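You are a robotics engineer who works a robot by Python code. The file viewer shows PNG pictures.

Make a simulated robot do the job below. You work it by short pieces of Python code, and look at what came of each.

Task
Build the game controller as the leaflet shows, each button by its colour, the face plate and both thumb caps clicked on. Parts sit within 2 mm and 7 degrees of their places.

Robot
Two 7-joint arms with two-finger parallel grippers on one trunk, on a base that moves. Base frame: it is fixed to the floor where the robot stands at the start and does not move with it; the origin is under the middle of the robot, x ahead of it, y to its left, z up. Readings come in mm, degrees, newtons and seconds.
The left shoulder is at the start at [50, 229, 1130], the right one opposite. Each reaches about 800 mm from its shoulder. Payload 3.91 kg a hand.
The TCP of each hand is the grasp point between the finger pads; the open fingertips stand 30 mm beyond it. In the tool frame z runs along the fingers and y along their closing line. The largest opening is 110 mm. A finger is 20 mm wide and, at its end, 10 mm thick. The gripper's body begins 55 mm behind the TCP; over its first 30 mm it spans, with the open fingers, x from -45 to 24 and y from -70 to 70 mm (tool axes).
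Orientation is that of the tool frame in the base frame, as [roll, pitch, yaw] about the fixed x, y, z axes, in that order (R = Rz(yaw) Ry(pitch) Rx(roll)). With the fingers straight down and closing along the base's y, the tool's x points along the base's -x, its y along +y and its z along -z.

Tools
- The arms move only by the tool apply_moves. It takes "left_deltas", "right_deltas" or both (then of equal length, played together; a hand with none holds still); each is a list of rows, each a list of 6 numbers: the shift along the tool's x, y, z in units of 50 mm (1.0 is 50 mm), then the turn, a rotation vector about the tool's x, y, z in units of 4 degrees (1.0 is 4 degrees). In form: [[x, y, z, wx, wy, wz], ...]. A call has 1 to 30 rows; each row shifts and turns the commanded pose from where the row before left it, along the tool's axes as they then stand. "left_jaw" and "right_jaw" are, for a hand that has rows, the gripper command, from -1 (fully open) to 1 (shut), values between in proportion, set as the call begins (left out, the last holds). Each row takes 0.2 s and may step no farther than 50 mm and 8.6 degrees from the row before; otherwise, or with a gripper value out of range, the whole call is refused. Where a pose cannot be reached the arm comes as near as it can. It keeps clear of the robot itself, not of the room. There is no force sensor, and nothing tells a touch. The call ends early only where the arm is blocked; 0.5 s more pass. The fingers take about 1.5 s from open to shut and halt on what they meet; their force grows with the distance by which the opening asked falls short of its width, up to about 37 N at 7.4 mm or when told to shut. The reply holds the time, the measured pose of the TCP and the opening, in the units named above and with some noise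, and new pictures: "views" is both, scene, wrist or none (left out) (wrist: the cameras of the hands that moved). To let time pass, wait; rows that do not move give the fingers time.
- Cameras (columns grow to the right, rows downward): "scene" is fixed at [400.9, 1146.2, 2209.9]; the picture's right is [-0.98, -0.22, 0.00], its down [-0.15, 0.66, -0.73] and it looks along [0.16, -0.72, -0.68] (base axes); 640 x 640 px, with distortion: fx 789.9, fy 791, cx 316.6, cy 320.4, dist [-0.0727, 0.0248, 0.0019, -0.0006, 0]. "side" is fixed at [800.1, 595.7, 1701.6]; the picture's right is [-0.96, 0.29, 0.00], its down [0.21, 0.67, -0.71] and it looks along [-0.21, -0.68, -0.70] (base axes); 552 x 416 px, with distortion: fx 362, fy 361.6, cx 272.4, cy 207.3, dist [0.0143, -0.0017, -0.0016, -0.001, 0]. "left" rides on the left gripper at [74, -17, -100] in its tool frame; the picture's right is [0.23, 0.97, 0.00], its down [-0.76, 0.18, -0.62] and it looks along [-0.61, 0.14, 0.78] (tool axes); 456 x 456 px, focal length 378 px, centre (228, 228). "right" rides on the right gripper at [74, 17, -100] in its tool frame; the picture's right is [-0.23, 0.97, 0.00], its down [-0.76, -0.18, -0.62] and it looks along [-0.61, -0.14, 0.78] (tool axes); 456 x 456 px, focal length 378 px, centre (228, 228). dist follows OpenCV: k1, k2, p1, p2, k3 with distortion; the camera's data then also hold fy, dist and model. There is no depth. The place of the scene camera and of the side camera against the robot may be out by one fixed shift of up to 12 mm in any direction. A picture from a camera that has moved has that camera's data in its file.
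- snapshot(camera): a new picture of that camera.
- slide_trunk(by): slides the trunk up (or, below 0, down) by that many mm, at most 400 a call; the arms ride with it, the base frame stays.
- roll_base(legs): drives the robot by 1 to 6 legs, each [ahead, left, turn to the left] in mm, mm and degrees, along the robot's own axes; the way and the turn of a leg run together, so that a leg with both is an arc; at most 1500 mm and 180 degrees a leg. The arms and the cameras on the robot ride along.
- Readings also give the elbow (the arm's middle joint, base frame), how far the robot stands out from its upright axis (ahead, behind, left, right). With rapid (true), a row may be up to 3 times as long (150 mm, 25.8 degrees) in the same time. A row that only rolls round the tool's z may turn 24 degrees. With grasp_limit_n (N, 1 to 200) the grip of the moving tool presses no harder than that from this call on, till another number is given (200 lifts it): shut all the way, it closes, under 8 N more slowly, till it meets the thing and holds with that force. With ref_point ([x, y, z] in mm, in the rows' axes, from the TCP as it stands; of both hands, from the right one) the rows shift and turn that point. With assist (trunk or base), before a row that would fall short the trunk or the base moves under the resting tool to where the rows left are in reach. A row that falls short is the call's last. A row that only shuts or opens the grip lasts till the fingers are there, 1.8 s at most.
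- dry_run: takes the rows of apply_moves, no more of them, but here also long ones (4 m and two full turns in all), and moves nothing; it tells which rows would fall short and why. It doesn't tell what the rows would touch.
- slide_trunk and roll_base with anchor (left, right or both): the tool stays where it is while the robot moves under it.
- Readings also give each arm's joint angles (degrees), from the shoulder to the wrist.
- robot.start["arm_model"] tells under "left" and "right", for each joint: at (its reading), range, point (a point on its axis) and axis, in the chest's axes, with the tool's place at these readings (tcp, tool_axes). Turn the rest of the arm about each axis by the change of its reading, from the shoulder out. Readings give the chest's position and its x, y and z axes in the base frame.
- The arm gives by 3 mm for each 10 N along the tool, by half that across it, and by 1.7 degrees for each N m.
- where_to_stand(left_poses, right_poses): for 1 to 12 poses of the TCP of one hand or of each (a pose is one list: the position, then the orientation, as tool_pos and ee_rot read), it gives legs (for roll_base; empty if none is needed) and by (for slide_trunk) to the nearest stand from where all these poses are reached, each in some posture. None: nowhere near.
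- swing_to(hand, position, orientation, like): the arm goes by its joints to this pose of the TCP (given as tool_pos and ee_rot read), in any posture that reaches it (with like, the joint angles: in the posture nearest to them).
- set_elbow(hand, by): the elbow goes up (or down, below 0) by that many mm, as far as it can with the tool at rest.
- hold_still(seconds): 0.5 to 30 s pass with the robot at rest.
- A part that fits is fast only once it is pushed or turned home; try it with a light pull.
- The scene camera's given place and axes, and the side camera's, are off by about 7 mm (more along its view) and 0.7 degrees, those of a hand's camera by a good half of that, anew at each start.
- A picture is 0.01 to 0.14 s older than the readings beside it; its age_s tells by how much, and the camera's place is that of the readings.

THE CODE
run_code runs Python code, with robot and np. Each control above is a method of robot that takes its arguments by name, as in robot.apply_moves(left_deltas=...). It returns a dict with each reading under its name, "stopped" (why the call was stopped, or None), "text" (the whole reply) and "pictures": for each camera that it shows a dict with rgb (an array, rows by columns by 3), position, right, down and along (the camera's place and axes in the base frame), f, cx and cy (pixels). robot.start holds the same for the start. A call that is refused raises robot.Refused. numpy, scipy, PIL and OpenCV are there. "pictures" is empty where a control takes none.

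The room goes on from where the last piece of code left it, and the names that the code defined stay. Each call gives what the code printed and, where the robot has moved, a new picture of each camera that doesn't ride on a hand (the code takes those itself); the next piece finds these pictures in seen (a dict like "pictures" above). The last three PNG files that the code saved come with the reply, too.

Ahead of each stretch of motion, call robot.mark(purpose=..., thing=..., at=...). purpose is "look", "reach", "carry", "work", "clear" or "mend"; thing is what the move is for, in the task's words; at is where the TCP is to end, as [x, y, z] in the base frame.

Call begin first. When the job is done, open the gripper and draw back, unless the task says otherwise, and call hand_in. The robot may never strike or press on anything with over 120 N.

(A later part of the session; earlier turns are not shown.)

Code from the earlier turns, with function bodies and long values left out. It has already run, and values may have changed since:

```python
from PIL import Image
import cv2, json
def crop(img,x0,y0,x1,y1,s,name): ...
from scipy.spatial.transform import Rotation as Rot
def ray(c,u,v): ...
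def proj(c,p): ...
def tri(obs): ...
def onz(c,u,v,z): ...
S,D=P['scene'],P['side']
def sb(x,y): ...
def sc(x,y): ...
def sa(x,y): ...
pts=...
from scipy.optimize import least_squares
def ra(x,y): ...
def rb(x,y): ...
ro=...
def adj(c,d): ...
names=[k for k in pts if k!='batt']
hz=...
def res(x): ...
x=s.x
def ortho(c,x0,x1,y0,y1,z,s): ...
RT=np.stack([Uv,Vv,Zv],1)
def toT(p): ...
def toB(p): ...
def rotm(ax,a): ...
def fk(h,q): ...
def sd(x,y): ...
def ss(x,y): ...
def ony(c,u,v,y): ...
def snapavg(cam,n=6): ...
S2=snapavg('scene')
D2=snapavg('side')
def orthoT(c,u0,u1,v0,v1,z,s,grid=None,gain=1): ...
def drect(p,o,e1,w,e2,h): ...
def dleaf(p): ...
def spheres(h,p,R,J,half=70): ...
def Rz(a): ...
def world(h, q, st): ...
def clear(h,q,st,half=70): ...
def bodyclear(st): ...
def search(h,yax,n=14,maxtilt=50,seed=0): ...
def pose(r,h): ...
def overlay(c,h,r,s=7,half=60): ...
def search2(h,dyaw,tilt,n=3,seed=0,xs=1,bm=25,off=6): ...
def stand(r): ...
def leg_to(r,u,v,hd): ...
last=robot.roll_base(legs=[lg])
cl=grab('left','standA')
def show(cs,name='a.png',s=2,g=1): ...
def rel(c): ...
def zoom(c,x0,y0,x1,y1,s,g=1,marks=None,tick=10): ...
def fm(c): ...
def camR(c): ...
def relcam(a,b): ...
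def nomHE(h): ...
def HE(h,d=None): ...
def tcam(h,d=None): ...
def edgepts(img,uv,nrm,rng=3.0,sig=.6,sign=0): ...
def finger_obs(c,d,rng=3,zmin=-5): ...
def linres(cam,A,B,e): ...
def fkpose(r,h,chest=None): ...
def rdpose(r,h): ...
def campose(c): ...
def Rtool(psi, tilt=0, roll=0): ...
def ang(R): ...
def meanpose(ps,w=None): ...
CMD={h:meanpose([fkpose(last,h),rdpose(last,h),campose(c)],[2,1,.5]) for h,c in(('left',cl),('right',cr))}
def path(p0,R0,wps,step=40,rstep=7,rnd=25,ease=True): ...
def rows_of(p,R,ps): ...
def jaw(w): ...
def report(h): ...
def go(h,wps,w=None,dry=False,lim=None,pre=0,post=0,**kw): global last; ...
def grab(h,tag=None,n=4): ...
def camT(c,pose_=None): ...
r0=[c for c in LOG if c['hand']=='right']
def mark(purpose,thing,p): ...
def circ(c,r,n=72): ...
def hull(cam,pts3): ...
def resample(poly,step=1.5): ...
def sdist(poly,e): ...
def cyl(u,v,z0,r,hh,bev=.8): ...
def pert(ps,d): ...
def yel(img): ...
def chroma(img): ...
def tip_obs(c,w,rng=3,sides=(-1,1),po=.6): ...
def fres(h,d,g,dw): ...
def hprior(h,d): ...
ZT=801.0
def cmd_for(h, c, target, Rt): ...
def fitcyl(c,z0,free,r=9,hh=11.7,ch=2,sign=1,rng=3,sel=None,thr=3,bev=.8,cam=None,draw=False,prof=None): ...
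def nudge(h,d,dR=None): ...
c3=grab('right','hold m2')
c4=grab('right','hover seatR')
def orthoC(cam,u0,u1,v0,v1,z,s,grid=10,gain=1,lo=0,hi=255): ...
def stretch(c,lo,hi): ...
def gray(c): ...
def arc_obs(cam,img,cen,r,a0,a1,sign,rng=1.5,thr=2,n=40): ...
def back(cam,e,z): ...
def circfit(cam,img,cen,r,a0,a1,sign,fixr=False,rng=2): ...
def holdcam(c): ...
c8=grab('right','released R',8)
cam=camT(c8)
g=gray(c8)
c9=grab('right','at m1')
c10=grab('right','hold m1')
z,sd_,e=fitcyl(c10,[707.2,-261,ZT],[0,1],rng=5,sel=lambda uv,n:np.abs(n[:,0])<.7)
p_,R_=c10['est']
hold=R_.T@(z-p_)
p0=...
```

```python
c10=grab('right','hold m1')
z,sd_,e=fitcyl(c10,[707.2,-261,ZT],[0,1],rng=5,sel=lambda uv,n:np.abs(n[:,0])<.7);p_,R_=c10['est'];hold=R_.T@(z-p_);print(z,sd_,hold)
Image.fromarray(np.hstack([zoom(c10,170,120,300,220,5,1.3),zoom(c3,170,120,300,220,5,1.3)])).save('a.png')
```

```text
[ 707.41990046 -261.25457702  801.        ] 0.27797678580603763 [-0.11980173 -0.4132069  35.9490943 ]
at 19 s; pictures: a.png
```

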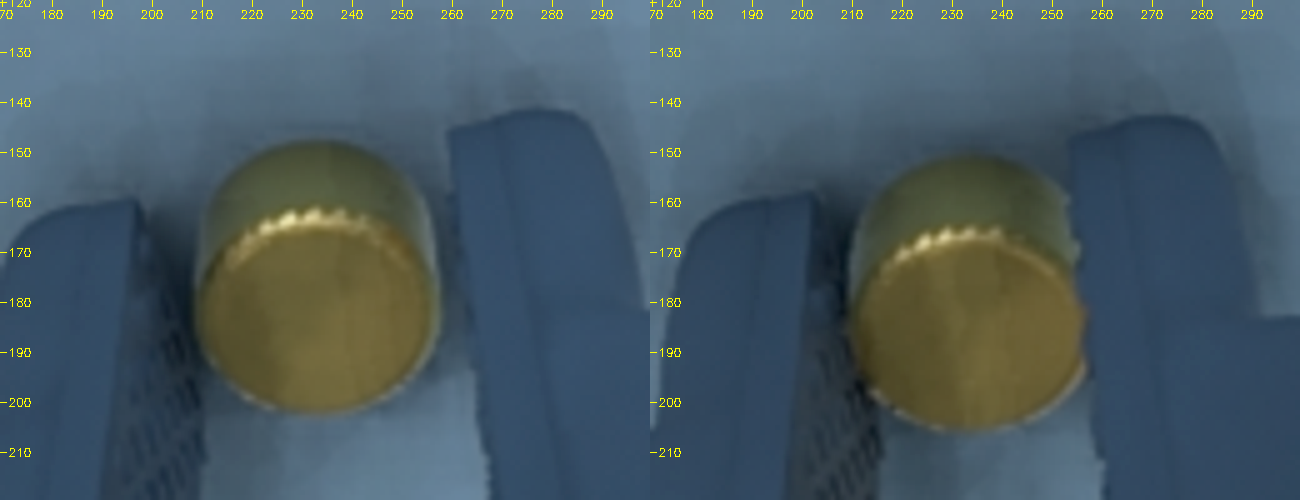

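```python
go('right',[],w=0,post=1)
c10=grab('right','hold m1')
z,sd_,e=fitcyl(c10,[707.2,-261,ZT],[0,1],rng=5,sel=lambda uv,n:np.abs(n[:,0])<.7);p_,R_=c10['est'];hold=R_.T@(z-p_);print(z,sd_,hold)
if 15.5<last['right_gripper_width']<18.5:
    mark('carry','motor',[725,294,839])
    p0=CMD['right'][0]
    go('right',[([p0[0],p0[1]+5,882],Rtool(-35)),([722,240,888],Rtool(0)),([725,294,868],Rtool(0))],post=1)
    c11=grab('right','hover seatL',10); show([c11],s=2.5,g=1.6)
```

```text
t 19.0 stopped None w 17.1 q [56.7, 83.6, -72.8, 107.6, -98.4, 75.6, -128.9] chest [ 403.3  221.7 1127. ]
  cmd [ 707.2 -262.2  837.5] [-35.  -0.   0.] | fk-cmd [-0.4  1.5 -0.6] [-0.13  0.24  0.25] | rd-cmd [ 0.5  0.8 -1. ] [-0.1  0.3  0.2]
[ 707.46265226 -261.19858161  801.        ] 0.32133737778013205 [-0.09952753 -0.3308692  35.91986968]
t 22.6 stopped None w 17.1 q [72.3, -5.9, -88.1, 96.2, -107.5, 95.3, -87.4] chest [ 405.6  221.6 1130.9]
  cmd [725. 294. 868.] [ 0. -0.  0.] | fk-cmd [-0.2  2.   3.1] [-0.17  0.31  0.17] | rd-cmd [-2.8  1.9  3.7] [-0.1  0.2  0.3]
at 23 s; pictures: scene, side, a.png
```

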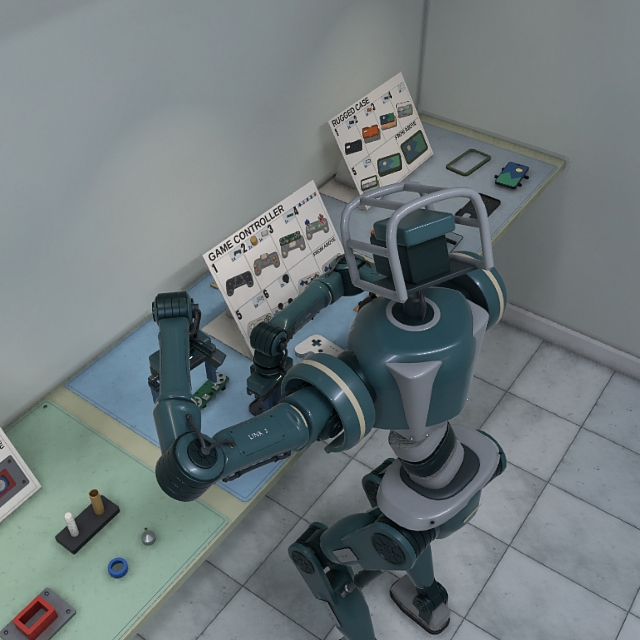

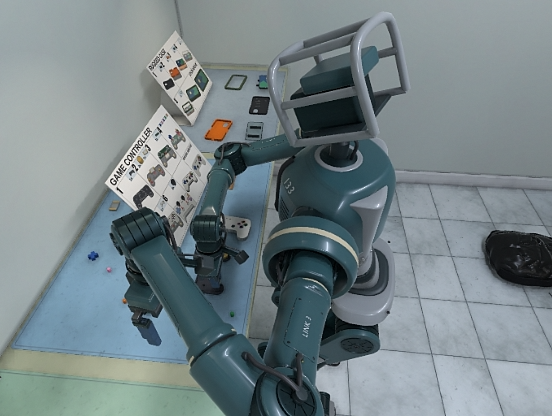

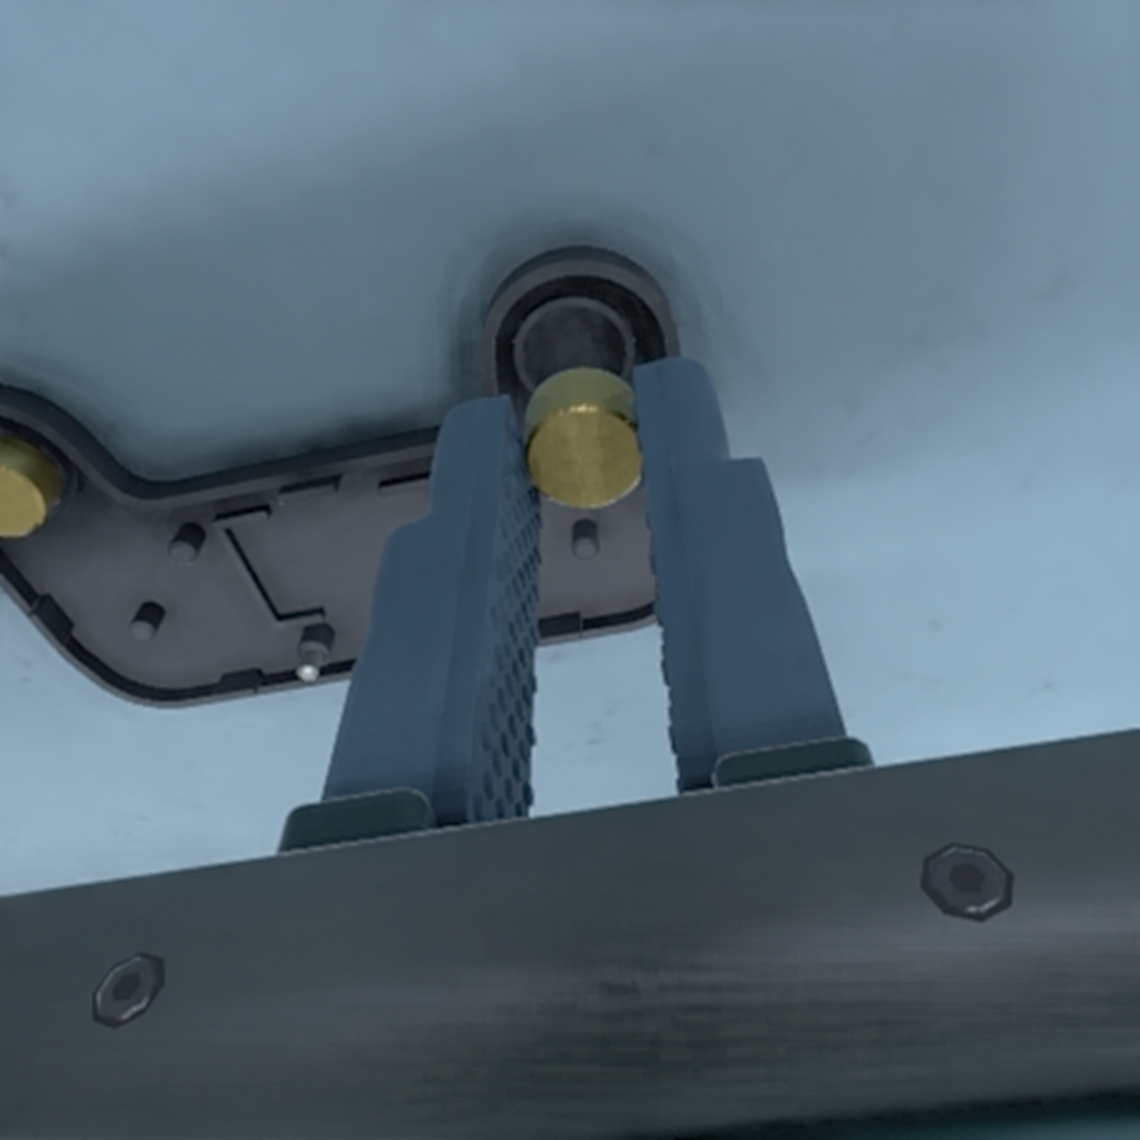

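```python
def fingermask(c,held=None,pad=3):
    cam=tcam(c['hand']);w=c['w'];m=np.zeros((456,456),np.uint8)
    def fill(P3): cv2.fillConvexPoly(m,hull(cam,P3).round().astype(np.int32),1)
    for sy in(-1,1):
        fill([[xx,sy*(w/2+yy),zz] for xx in(-10,10) for yy in(0,11.5) for zz in(30.5,8)])
        fill([[xx,sy*(w/2+yy),zz] for xx in(-10.5,10.5) for yy in(0,17) for zz in(11,-55)])
    fill([[xx,yy,zz] for xx in(-24,25) for yy in(-70,70) for zz in(-54,-75)])
    m[365:]=1
    if held is not None: fill(held)
    return cv2.dilate(m,np.ones((2*pad+1,)*2,np.uint8))>0
def Lr(A,B,nd,sg,n=10):
    A,B=np.array(A,float),np.array(B,float);t=np.linspace(0,1,n)[:,None];T=(B-A)/np.linalg.norm(B-A)
    return np.hstack([A+t*(B-A),np.tile(T,(n,1)),np.tile(nd,(n,1)),np.full((n,1),sg)])
def Ar(cen,r,a0,a1,sg,n=16):
    a=np.radians(np.linspace(a0,a1,n));d=np.stack([np.cos(a),np.sin(a),0*a],1)
    return np.hstack([np.array(cen,float)+d*r,np.stack([-d[:,1],d[:,0],0*a],1),d,np.full((n,1),sg)])
def place(E,ps):
    p,R=ps;E=E.copy();E[:,:3]=E[:,:3]@R.T+p;E[:,3:6]=E[:,3:6]@R.T;E[:,6:9]=E[:,6:9]@R.T;return E
def measure(cam,img,E,mask,rng,thr):
    uv=proj(cam,E[:,:3]);t=proj(cam,E[:,:3]+.1*E[:,3:6])-uv;t/=np.linalg.norm(t,axis=1)[:,None]
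    n=np.stack([t[:,1],-t[:,0]],1);n*=np.sign(((proj(cam,E[:,:3]+.1*E[:,6:9])-uv)*n).sum(1))[:,None]
    e=uv.copy();st=np.zeros(len(E))
    for sg in(-1,0,1):
        k=E[:,9]==sg
        if k.any(): e[k],st[k]=edgepts(img,uv[k],n[k],rng,sign=sg)
    ok=(st>thr)&(uv>3).all(1)&(uv<452).all(1)
    ij=np.clip(uv.round().astype(int),0,455); ok&=~mask[ij[:,1],ij[:,0]]
    return e,n,ok
SP=dict(ar=-35.0,br=57,zr=4.5,ro=11,ri=9.5,ag=-35.3,bg=58,Ro=18.05,Ri=15.4,zw=6,af=-23.3,afi=-20.8,ab=34.2,abi=31.8,zb=4,bi=22.7,bo=24.3,ai=14.4,ao=16,ap=20,bp=16,zp=16.5,zf=2)
def shell_edges(q,part='all'):
    E=[];X=[1,0,0];Y=[0,1,0]
    for s in(-1,1):
        if part=='all':
            E+=[Ar([q['ar'],s*q['br'],q['zr']],q['ro'],60,300,-1,24),Ar([q['ar'],s*q['br'],q['zr']],q['ri'],50,310,1,24)]
        a0,a1=(150,250) if s<0 else (110,210)
        E+=[Ar([q['ag'],s*q['bg'],q['zw']],q['Ri'],115,245,1,20),Ar([q['ag'],s*q['bg'],q['zw']],q['Ro'],140,220,-1,12),Ar([q['ag'],s*q['bg'],0],q['Ro'],135,225,1,16)]
        if part=='all':
            E+=[Lr([q['ai'],s*13.5,q['zb']],[q['ai'],s*21,q['zb']],X,1,6),Lr([q['ai'],s*13.5,q['zf']],[q['ai'],s*21,q['zf']],X,-1,6),
                Lr([-q['ao'],s*13.5,q['zb']],[-q['ao'],s*22,q['zb']],X,1,6),Lr([-q['ao'],s*13.5,q['zf']],[-q['ao'],s*22,q['zf']],X,-1,6)]
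    E+=[Lr([q['af'],-30,0],[q['af'],30,0],X,-1,24),Lr([q['af'],-30,q['zw']],[q['af'],30,q['zw']],X,1,24),Lr([q['ab'],-55,q['zw']],[q['ab'],55,q['zw']],X,1,40)]
    return np.vstack(E)
def blob(c,uv,r=6,frac=.55):
    g=gray(c);u,v=uv
    for it in range(3):
        x0,y0=int(round(u))-r,int(round(v))-r;p=g[y0:y0+2*r+1,x0:x0+2*r+1];w=np.clip(p-(p.max()*frac+np.median(p)*(1-frac)),0,None);w=np.minimum(w,w.max()*.3)
        yy,xx=np.mgrid[:2*r+1,:2*r+1];u,v=x0+(w*xx).sum()/w.sum(),y0+(w*yy).sum()/w.sum()
    return np.array([u,v])
def p4(u,v,z,yaw): return np.array([u,v,z],float),Rz(yaw)
hm=lambda z:np.array(cyl(0,0,0,9,12))*[1,1,-1]+[0,0,z]
vs=[(c4,fingermask(c4,hm(34.4)),{-1:(334.8,226.6),1:(399.6,215.6)}),(c11,fingermask(c11,hm(35.9)),{-1:blob(c11,(123,268),4)})]
keys=[k for k in SP if k not in('bi','bo','abi','afi','zf')]
z=np.r_[[SP[k] for k in keys],760.6,236.7,-.6,760.6,236.2,-.6,np.zeros(12)];nk=len(keys);z0=z.copy()
def unpack(z):
    q=dict(SP);q.update(zip(keys,z[:nk]));return q,[p4(z[nk+3*i],z[nk+3*i+1],ZT,z[nk+3*i+2]) for i in(0,1)],[camT(v[0],pert(v[0]['est'],z[nk+6+6*i:nk+12+6*i])) for i,v in enumerate(vs)]
for it,rg in enumerate((3,2,1.5,1.5)):
    q,sp,cams=unpack(z);M=[measure(cams[i],gray(v[0]),place(shell_edges(q),sp[i]),v[1],rg,2) for i,v in enumerate(vs)]
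    def rs(z):
        q,sp,cams=unpack(z);E=shell_edges(q);r=[]
        for i,v in enumerate(vs):
            e,n,ok=M[i];r+=list((((proj(cams[i],place(E,sp[i])[:,:3])-e)*n).sum(1)/.4)[ok])
            for s,uv in v[2].items(): r+=list((proj(cams[i],sp[i][0]+sp[i][1]@[q['ap'],s*q['bp'],q['zp']])[0]-uv)/.2)
        return np.r_[r,(z[:nk]-z0[:nk])/3,z[nk+6:]/np.tile([.7,.7,.6,.08,.08,.08],2),(z[nk:nk+3]-z[nk+3:nk+6])/[.7,1,.5],(q['ao']-q['ai']-1.5)/.1]
    s=least_squares(rs,z,loss='soft_l1');z=s.x
q,sp,cams=unpack(z);sg=np.sqrt(np.diag(np.linalg.inv(s.jac.T@s.jac)))
print({k:(round(float(q[k]),2),round(float(sg[i]),2)) for i,k in enumerate(keys)},z[nk:].round(2),np.std(s.fun)*.4)
SP=q;SH=sp[1]
for i,v in enumerate(vs): v[0]['fit']=pert(v[0]['est'],z[nk+6+6*i:nk+12+6*i])
print('seat L',SH[0]+SH[1]@[q['ar'],q['br'],q['zr']],'tool',c11['fit'][0])
Image.fromarray(zoom(stretch(c11,0,140),0,80,290,300,5,1.2,proj(cams[1],place(shell_edges(q),SH)[M[1][2],:3]))).save('a.png')
```

```text
{'ar': (-35.02, 0.16), 'br': (57.33, 0.17), 'zr': (5.3, 0.24), 'ro': (10.99, 0.05), 'ri': (9.46, 0.05), 'ag': (-34.98, 0.18), 'bg': (58.32, 0.17), 'Ro': (18.01, 0.13), 'Ri': (15.45, 0.11), 'zw': (6.74, 0.08), 'af': (-23.98, 0.1), 'ab': (33.12, 0.14), 'zb': (4.74, 0.09), 'ai': (13.8, 0.07), 'ao': (15.3, 0.07), 'ap': (21.6, 0.33), 'bp': (16.15, 0.1), 'zp': (14.31, 0.38)} [761.07 236.84  -0.69 761.31 236.66  -0.52   0.24  -0.09  -0.01  -0.03  -0.     0.    -0.24   0.09  -0.04  -0.05   0.01  -0.01] 0.17543317300951494
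seat L [726.81083814 294.30908461 806.29916316] tool [723.55989484 296.29555702 871.29884571]
at 23 s; pictures: a.png
```

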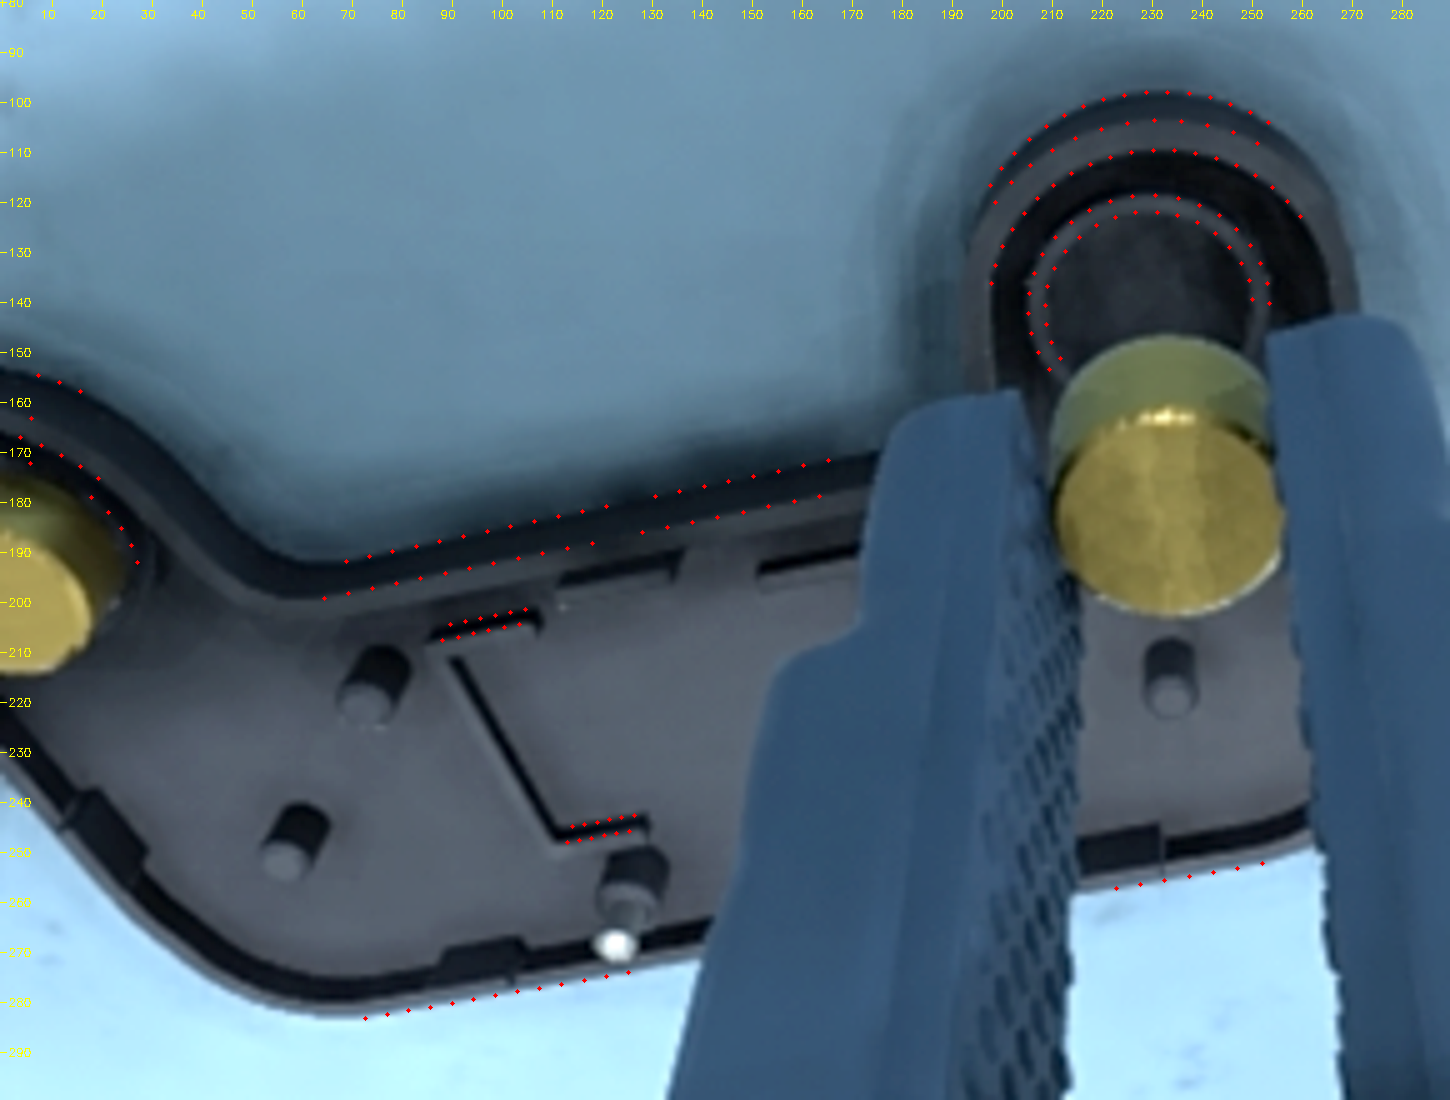

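```python
def fitobj(c,E,ps,mask,img=None,blobs=(),rngs=(4,2.5,1.5,1.5),thr=2,zs=.6,ts=.08,verbose=True):
    # object pose (table frame, with the view's estimated tool pose); z and tilt held by priors
    cam=camT(c,c['est']);img=gray(c) if img is None else img;d=np.zeros(6)
    for rg in rngs:
        e,n,ok=measure(cam,img,place(E,pert(ps,d)),mask,rg,thr)
        def rs(d):
            p2=pert(ps,d);r=list((((proj(cam,place(E,p2)[:,:3])-e)*n).sum(1)/.4)[ok])
            for X,uv in blobs: r+=list((proj(cam,p2[0]+p2[1]@X)[0]-uv)/.25)
            return np.r_[r,d/[5,5,zs,ts,ts,5]]
        s=least_squares(rs,d,loss='soft_l1');d=s.x
    sg=np.sqrt(np.diag(np.linalg.inv(s.jac.T@s.jac)));p2=pert(ps,d)
    if verbose: print('  fit n',ok.sum(),'rms',round(np.std(s.fun)*.4,2),'pose',p2[0].round(2),Rot.from_matrix(p2[1]).as_euler('ZYX',degrees=True).round(2),'sig',sg.round(2))
    c['pts']=proj(cam,place(E,p2)[ok,:3]);return p2
def inobj(c,ps,X=(0,0,0)):
    p,R=c['est'];return ps[1].T@(p+R@np.array(X,float)-ps[0])
go('right',[([726.9,294.1,844.2],Rtool(0))],step=14,post=1)
c12=grab('right','near seatL',8)
sh=fitobj(c12,shell_edges(SP),SH,fingermask(c12,hm(35.9)),blobs=[])
print('motor in shell',inobj(c12,sh,hold).round(2),'want',SP['ar'],SP['br'])
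Image.fromarray(zoom(stretch(c12,0,130),0,100,300,320,4,1.4,c12['pts'])).save('a.png')
```

```text
t 23.6 stopped None w 17.1 q [70.4, -5.6, -90.6, 94.3, -109.6, 92.5, -88.8] chest [ 405.6  221.5 1130.9]
  cmd [726.9 294.1 844.2] [ 0. -0.  0.] | fk-cmd [1.4 1.5 1.4] [-0.19  0.22  0.24] | rd-cmd [0.3 1.8 1.5] [-0.1  0.2  0.3]
  fit n 134 rms 0.18 pose [762.18 236.02 800.99] [-0.56  0.05  0.03] sig [0.14 0.07 0.19 0.08 0.09 0.07]
motor in shell [-34.54  59.14   8.53] want -35.024864004644535 57.32731447971904
at 24 s; pictures: scene, side, a.png
```

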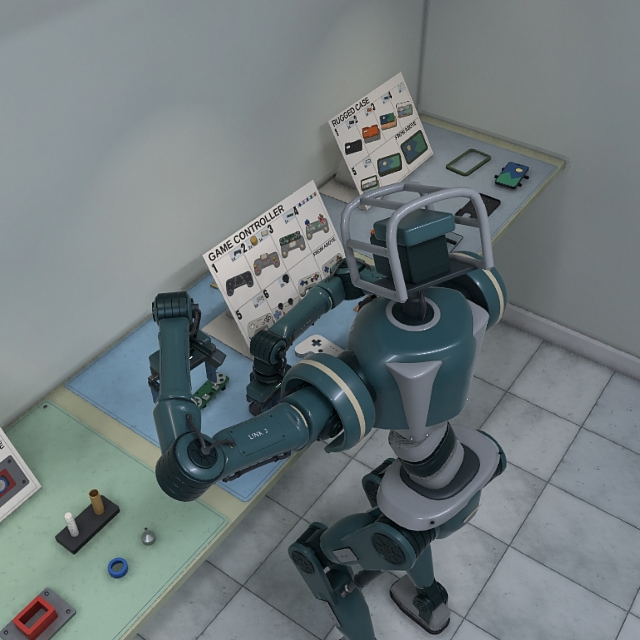

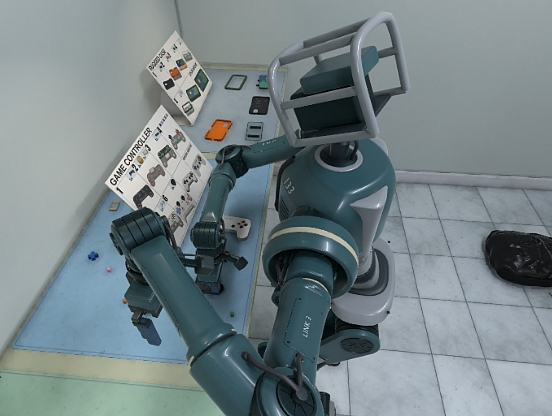

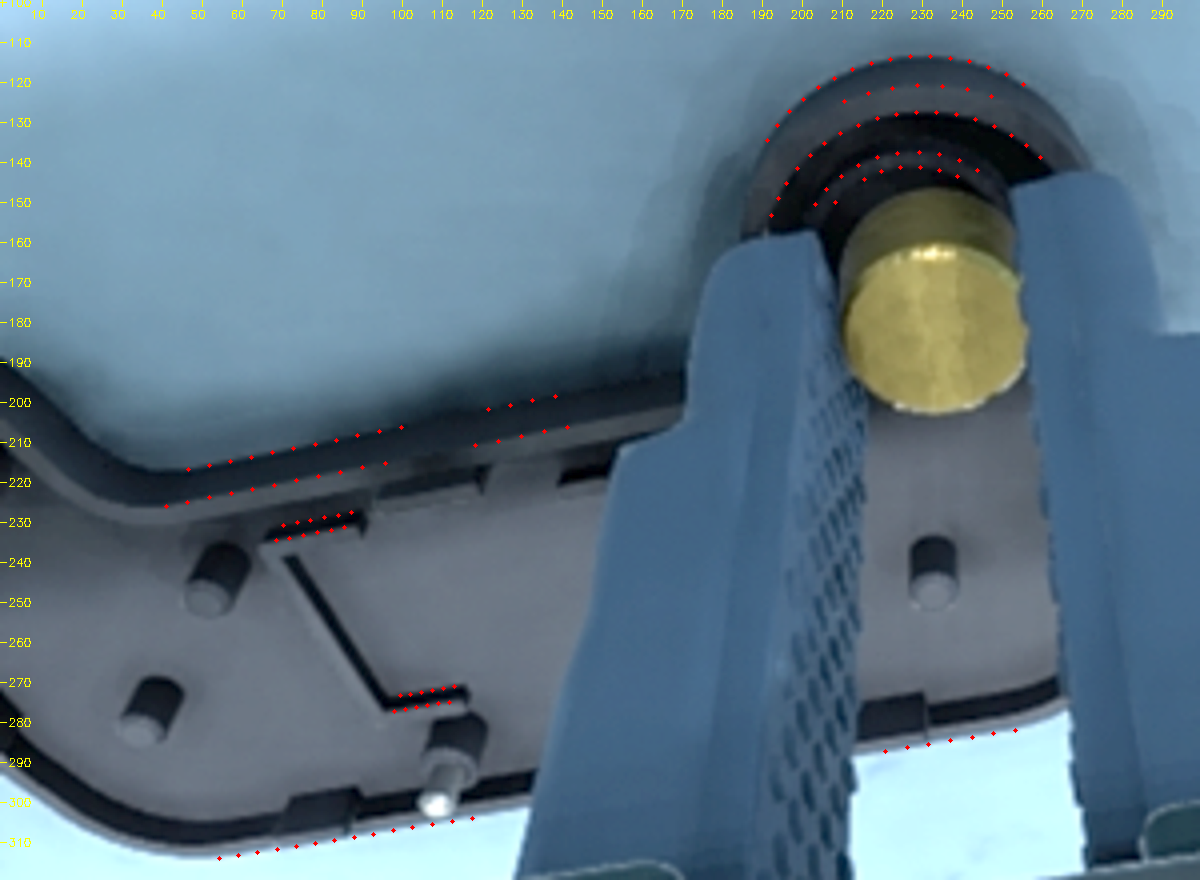

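```python
def shift(h,d,dyaw=0):
    p,R=CMD[h];return (p+np.array(d,float),Rz(dyaw)@R)
def motor_check(tag):
    global sh
    c=grab('right',tag,6); sh=fitobj(c,shell_edges(SP),sh,fingermask(c,hm(35.9))); m=inobj(c,sh,hold); print('motor in shell',m.round(2)); return c,m
go('right',[shift('right',[-.5,-1.8,-1.5])],post=1)
c13,m=motor_check('near seatL2'); err=np.array([SP['ar'],SP['br']])-m[:2];print(err)
if np.linalg.norm(err)<.7:
    go('right',[shift('right',[err[0]*.7,err[1]*.7,2.4-m[2]])],step=2.5,post=1,ease=False)
    c14,m=motor_check('in seatL')
    Image.fromarray(zoom(stretch(c14,0,110),170,110,300,220,8,1.5)).save('a.png')
```

```text
t 24.1 stopped None w 17.1 q [70.3, -5.2, -90.8, 94.8, -109.7, 92.4, -88.6] chest [ 405.6  221.5 1130.9]
  cmd [726.4 292.3 842.7] [ 0. -0.  0.] | fk-cmd [0.9 1.1 1.5] [-0.23  0.21  0.21] | rd-cmd [-0.5  0.8  1.2] [-0.1  0.3  0.3]
  fit n 120 rms 0.2 pose [761.38 235.01 800.8 ] [-0.55  0.05  0.04] sig [0.14 0.07 0.19 0.08 0.07 0.07]
motor in shell [-34.97  57.89   7.46]
[-0.05969331 -0.56395335]
t 25.0 stopped None w 17.1 q [69.9, -5.2, -91.3, 94.3, -110.1, 91.8, -89.0] chest [ 405.4  221.4 1130.9]
  cmd [726.4 291.9 837.6] [ 0. -0.  0.] | fk-cmd [1.5 1.6 1.3] [-0.15  0.18  0.24] | rd-cmd [1.  1.4 1.2] [-0.2  0.2  0.3]
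  fit n 104 rms 0.21 pose [761.68 235.85 801.04] [-0.65  0.04  0.04] sig [0.14 0.08 0.19 0.07 0.08 0.07]
motor in shell [-34.42  57.03   1.92]
at 25 s; pictures: scene, side, a.png
```

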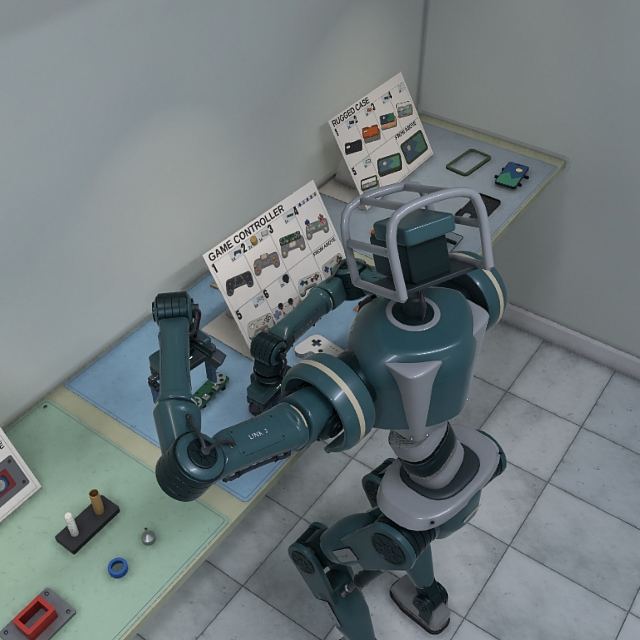

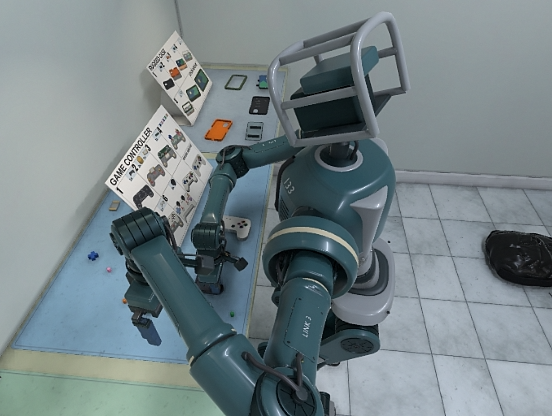

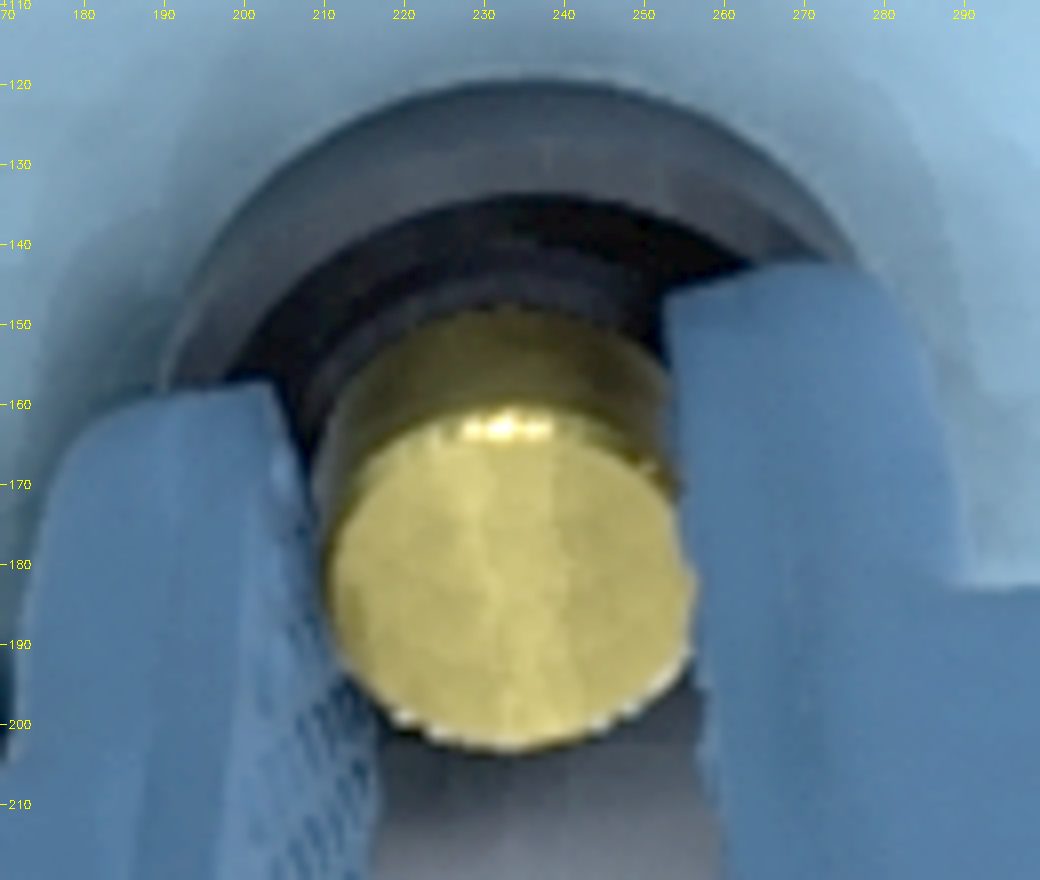

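```python
mark('clear','motor',[690,-80,980])
go('right',[],w=34,post=1)
c15=grab('right','released L',6); sh=fitobj(c15,shell_edges(SP),sh,fingermask(c15,hm(35.9)))
Image.fromarray(zoom(stretch(c15,0,110),170,110,300,220,8,1.5)).save('a.png')
p0=CMD['right'][0]
go('right',[([p0[0],p0[1],890],Rtool(0)),([690,-80,980],Rtool(-25))],rnd=30)
c16=grab('right','parked',6)
```

```text
t 25.8 stopped None w 33.5 q [70.0, -5.3, -91.2, 94.0, -109.9, 91.8, -89.1] chest [ 405.5  221.7 1130.9]
  cmd [726.4 291.9 837.6] [ 0. -0.  0.] | fk-cmd [2.5 2.4 1.9] [-0.26  0.08  0.23] | rd-cmd [1.2 2.3 0.8] [-0.1  0.1  0.3]
  fit n 98 rms 0.24 pose [762.32 235.67 801.32] [-0.69  0.05  0.04] sig [0.14 0.07 0.19 0.08 0.07 0.07]
t 28.6 stopped None w 33.9 q [79.6, 68.8, -68.9, 132.4, -84.9, 100.5, -100.2] chest [ 404.2  221.9 1130.8]
  cmd [690. -80. 980.] [-25.  -0.   0.] | fk-cmd [1.3 0.5 3.1] [ 0.1  -0.07  0.46] | rd-cmd [ 1.1 -0.6  0.5] [-0.  -0.   0.5]
at 29 s; pictures: scene, side, a.png
```

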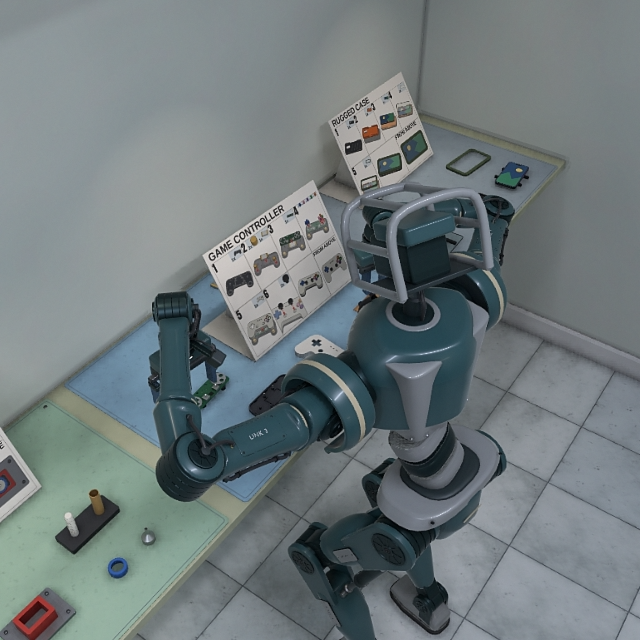

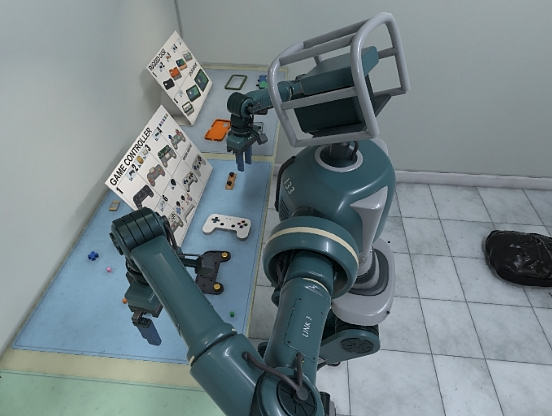

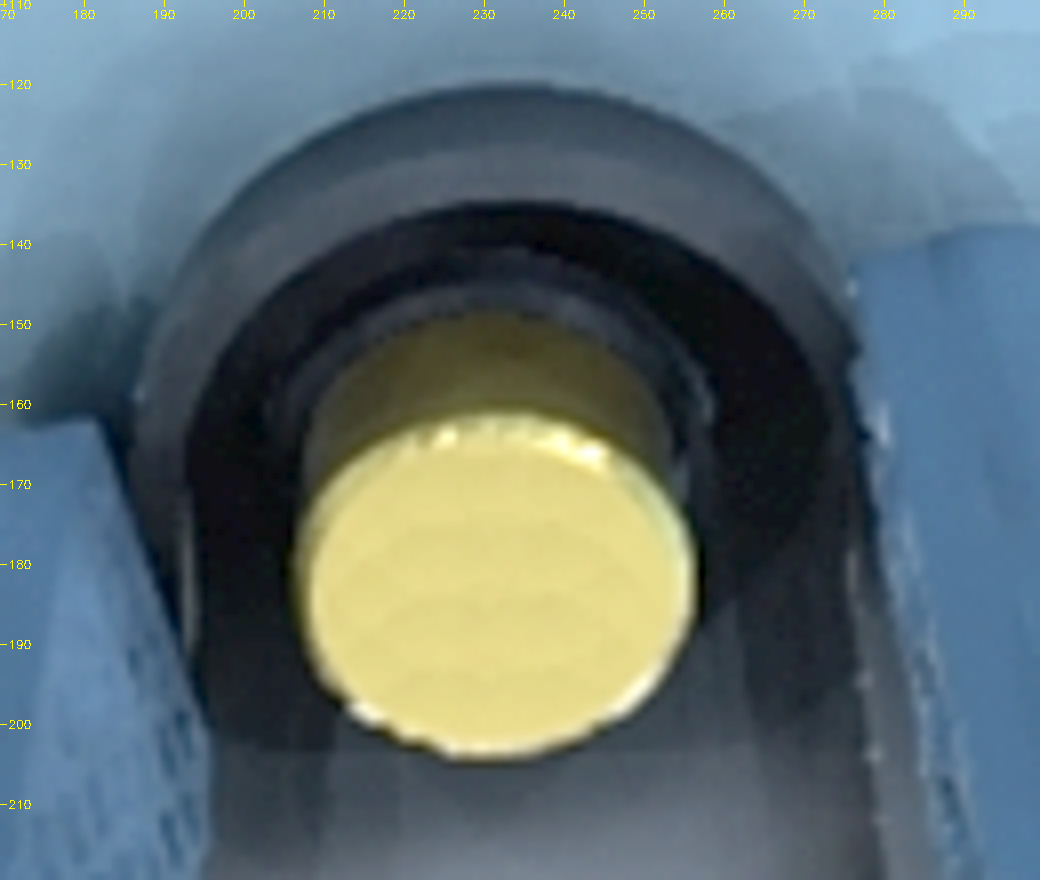

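```python
known={'m1':[707.2,-261.2,ZT+7],'m2':[662.1,-229.1,ZT+7],'pinR':sp[0][0]+sp[0][1]@[21.6,-16.15,14.3],'pinL':sp[0][0]+sp[0][1]@[21.6,16.15,14.3],'shell_mL':sp[0][0]+sp[0][1]@[-35,57.3,4],'shell_mR':sp[0][0]+sp[0][1]@[-35,-57.3,4]}
cR0=camT(r0[0]); cL1=camT(cl); cR1=camT(r0[1])
extra={'orange':(cL1,(87.7,210)),'pcb_d':(cL1,(90.5,163.5)),'leaf_br':(cR1,(177,155.5))}
def res(x):
    cs=[adj(S,x[:6]),adj(D,x[6:12])]; r=[]
    X=dict(zip(names,x[19:].reshape(-1,3)))
    for k in names:
        r+=list((proj(cs[0],X[k])[0]-pts[k][0])/.5)+list((proj(cs[1],X[k])[0]-pts[k][1])/.5)
        if k in ro: r+=list((proj(cR0,toT(X[k]))[0]-ro[k])/1.)
        if k in extra: r+=list((proj(extra[k][0],toT(X[k]))[0]-extra[k][1])/1.5)
        if k in hz: r.append((X[k][2]-ZT-hz[k])/1.5)
        if k in known: r+=list((toT(X[k])-known[k])/1.)
    r.append((X['leaf_tl'][2]-X['leaf_tr'][2]))
    r+=list(x[:3]/7)+list(x[3:6]/.45)+list(x[6:9]/7)+list(x[9:12]/.45)+list(x[12:18])+[x[18]-ZT]
    return np.array(r)
s=least_squares(res,x,loss='soft_l1'); x=s.x; print(x[:12].round(2),np.abs(s.fun).max())
X0=dict(zip(names,x[19:].reshape(-1,3))); XT={k:toT(v) for k,v in X0.items()}
for k in names: print(k,XT[k].round(1))
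Sa=adj(S2,x[:6]);Da=adj(D2,x[6:12])
Image.fromarray(np.vstack([orthoT(Da,1100,1240,-70,60,ZT+5,6,10),])).save('a.png')
Image.fromarray(np.vstack([orthoT(c,580,660,0,450,ZT,2.6,20) for c in(Sa,Da)]+[orthoT(c,1170,1250,0,450,ZT,2.6,20) for c in(Sa,Da)])).save('b.png')
# body outline from the present pictures
sN=adj(seen['scene'],x[:6]);dN=adj(seen['side'],x[6:12])
st=np.array([404,221.6,-8.5])
def bodyov(c,box,s_):
    im=np.array(Image.fromarray(c['rgb']).crop(box).resize(((box[2]-box[0])*s_,(box[3]-box[1])*s_),Image.LANCZOS)); im=(255*(im/255.)**.7).astype(np.uint8)
    for y in(140,-140):
        q=proj(c,(circ([10,y,790],75)@Rz(st[2]).T+[st[0],st[1],0])@RT.T); cv2.polylines(im,[((q-box[:2]+.5)*s_).astype(np.int32)],True,(255,0,0),1)
    return im
Image.fromarray(np.hstack([bodyov(sN,(270,390,520,640),4),bodyov(dN,(230,166,430,416),4)])).save('c.png')
```

```text
[ 4.65 -0.46  4.4  -0.21 -0.16  0.43 -0.71 -0.45 -6.1   0.18 -0.19 -0.1 ] 2.150193268658427
dpad [1127.2  212.   807. ]
pink [1057.7  258.4  806.9]
purple [1008.3  223.8  806.9]
orange [972.4 355.9 806.8]
green [670.7 372.6 807.1]
m1 [ 706.8 -261.4  807.5]
m2 [ 661.7 -229.1  807.5]
cap1 [ 766.5 -203.8  815. ]
cap2 [ 767.1 -151.6  814.5]
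pcb_d [899.5 369.9 814.1]
pcb_b [904.5 278.1 815.3]
fp_d [780.8  38.3 814.8]
fp_s1 [756.   55.7 814.2]
fp_s2 [718.6  61.1 814.1]
shell_mL [726.5 294.8 804.5]
shell_mR [725.1 179.6 804.6]
leaf_bl [875.7 167.9 801.3]
leaf_br [ 849.6 -248.8  802.4]
leaf_tl [1021.   164.4 1067.3]
leaf_tr [ 997.4 -251.3 1067.3]
foot [1063.6  159.2  801.1]
pinR [782.1 220.2 815.2]
pinL [782.4 252.7 815.1]
fp_g [678.1  52.7 814.4]
matc [ 624.1 -308.   800.2]
at 29 s; pictures: a.png, b.png, c.png
```

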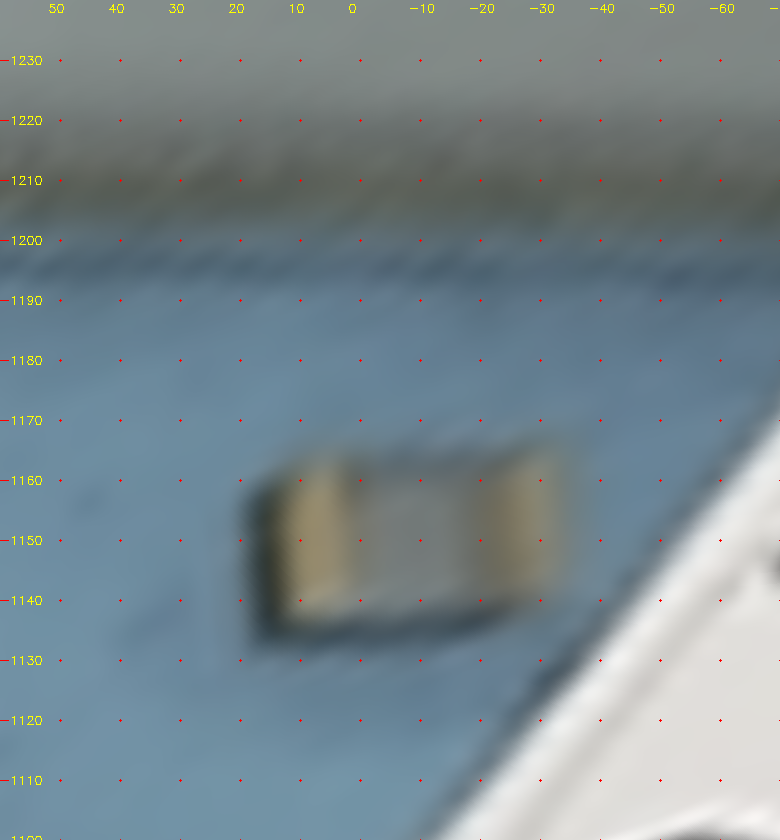

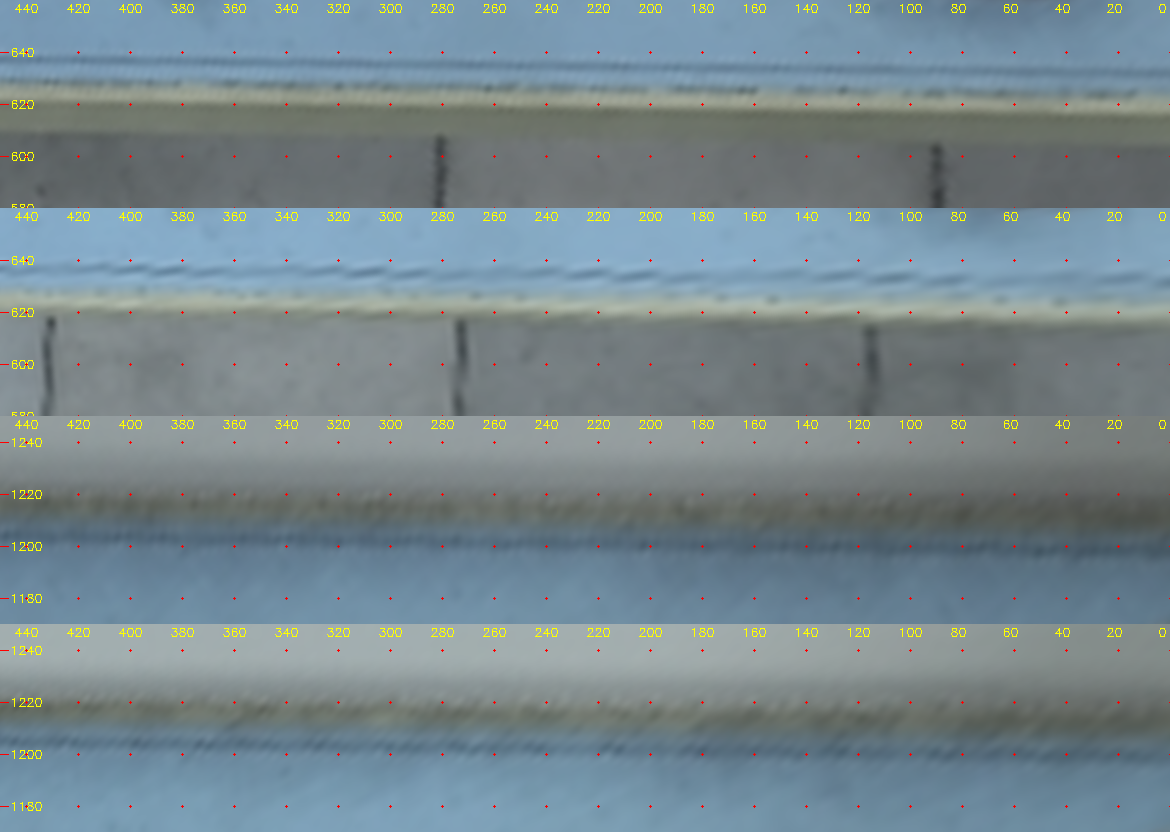

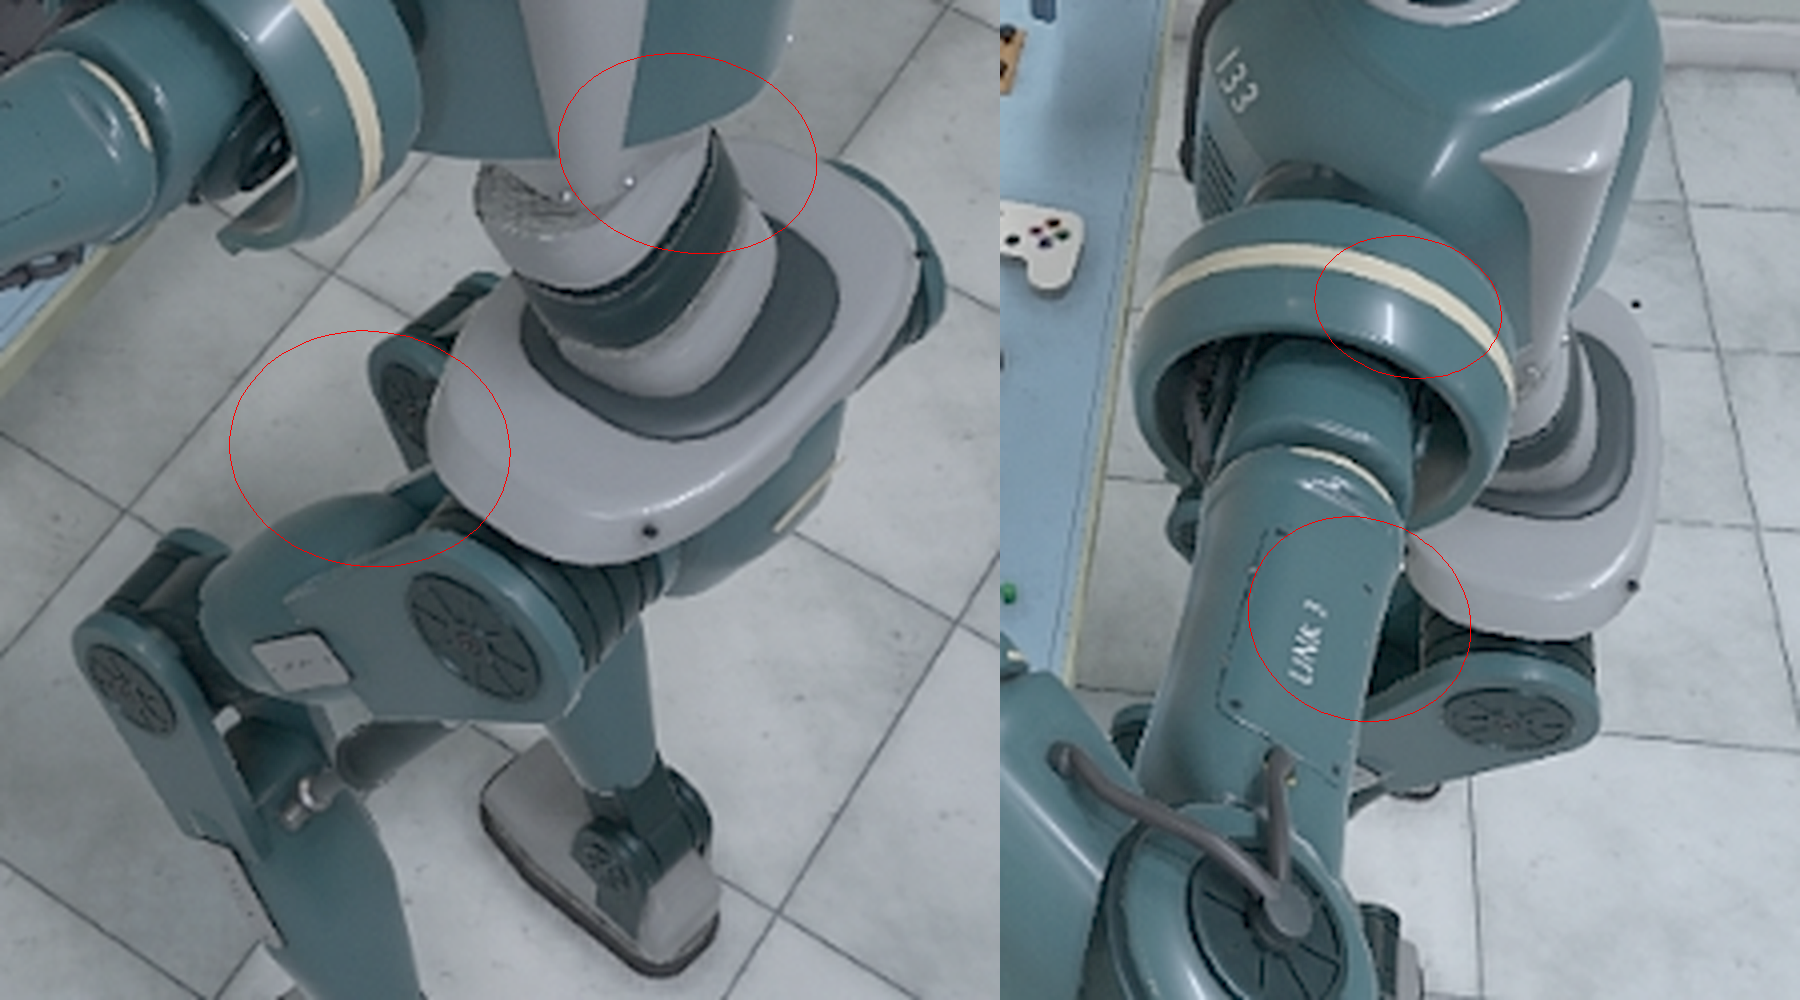

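```python
def rob(p): return (Rz(-st[2])@(toT(p)-[st[0],st[1],0])).round(0)
f1=lambda x,y:(270+x/4-.375,390+y/4-.375); f2=lambda x,y:(230+(x-1000)/4-.375,166+y/4-.375)
for nm,a,b in(('hip cap',(475,637),(1508,717)),('screw',(650,531),(1632,586)),('plate',(320,635),(1360,765))):
    p,e=tri([(sN,*f1(*a)),(dN,*f2(*b))]);print(nm,rob(p),e)
def ony2(c,uv,y):
    o,d=ray(c,*uv);o=Rz(-st[2])@(toT(o)-[st[0],st[1],0]);d=Rz(-st[2])@toT(d);return (o+d*(y-o[1])/d[1]).round(0)
for y in(210,225):
    print(y,[ (nm,ony2(sN,f1(*a),y)) for nm,a in(('hip',(475,637)),('knee',(133,688)),('platefront',(285,600)),('plate top',(440,525)),('label',(300,662)))])
print([ony2(sN,f1(*a),y) for a,y in(((203,590),170),((270,515),150),((350,492),140),((430,410),120))])
```

```text
hip cap [-97. 177. 764.] [0.2, 0.2]
screw [-155.  120.  860.] [0.0, 0.0]
plate [ -8. 197. 688.] [0.7, 0.7]
210 [('hip', array([-119.,  210.,  828.])), ('knee', array([124., 210., 494.])), ('platefront', array([  5., 210., 724.])), ('plate top', array([-92., 210., 898.])), ('label', array([ -7., 210., 676.]))]
225 [('hip', array([-130.,  225.,  858.])), ('knee', array([109., 225., 531.])), ('platefront', array([ -7., 225., 756.])), ('plate top', array([-102.,  225.,  926.])), ('label', array([-20., 225., 708.]))]
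[array([104., 170., 579.]), array([ 71., 150., 671.]), array([ 21., 140., 734.]), array([-13., 120., 824.])]
at 29 s; pictures: none, as the robot has not moved
```

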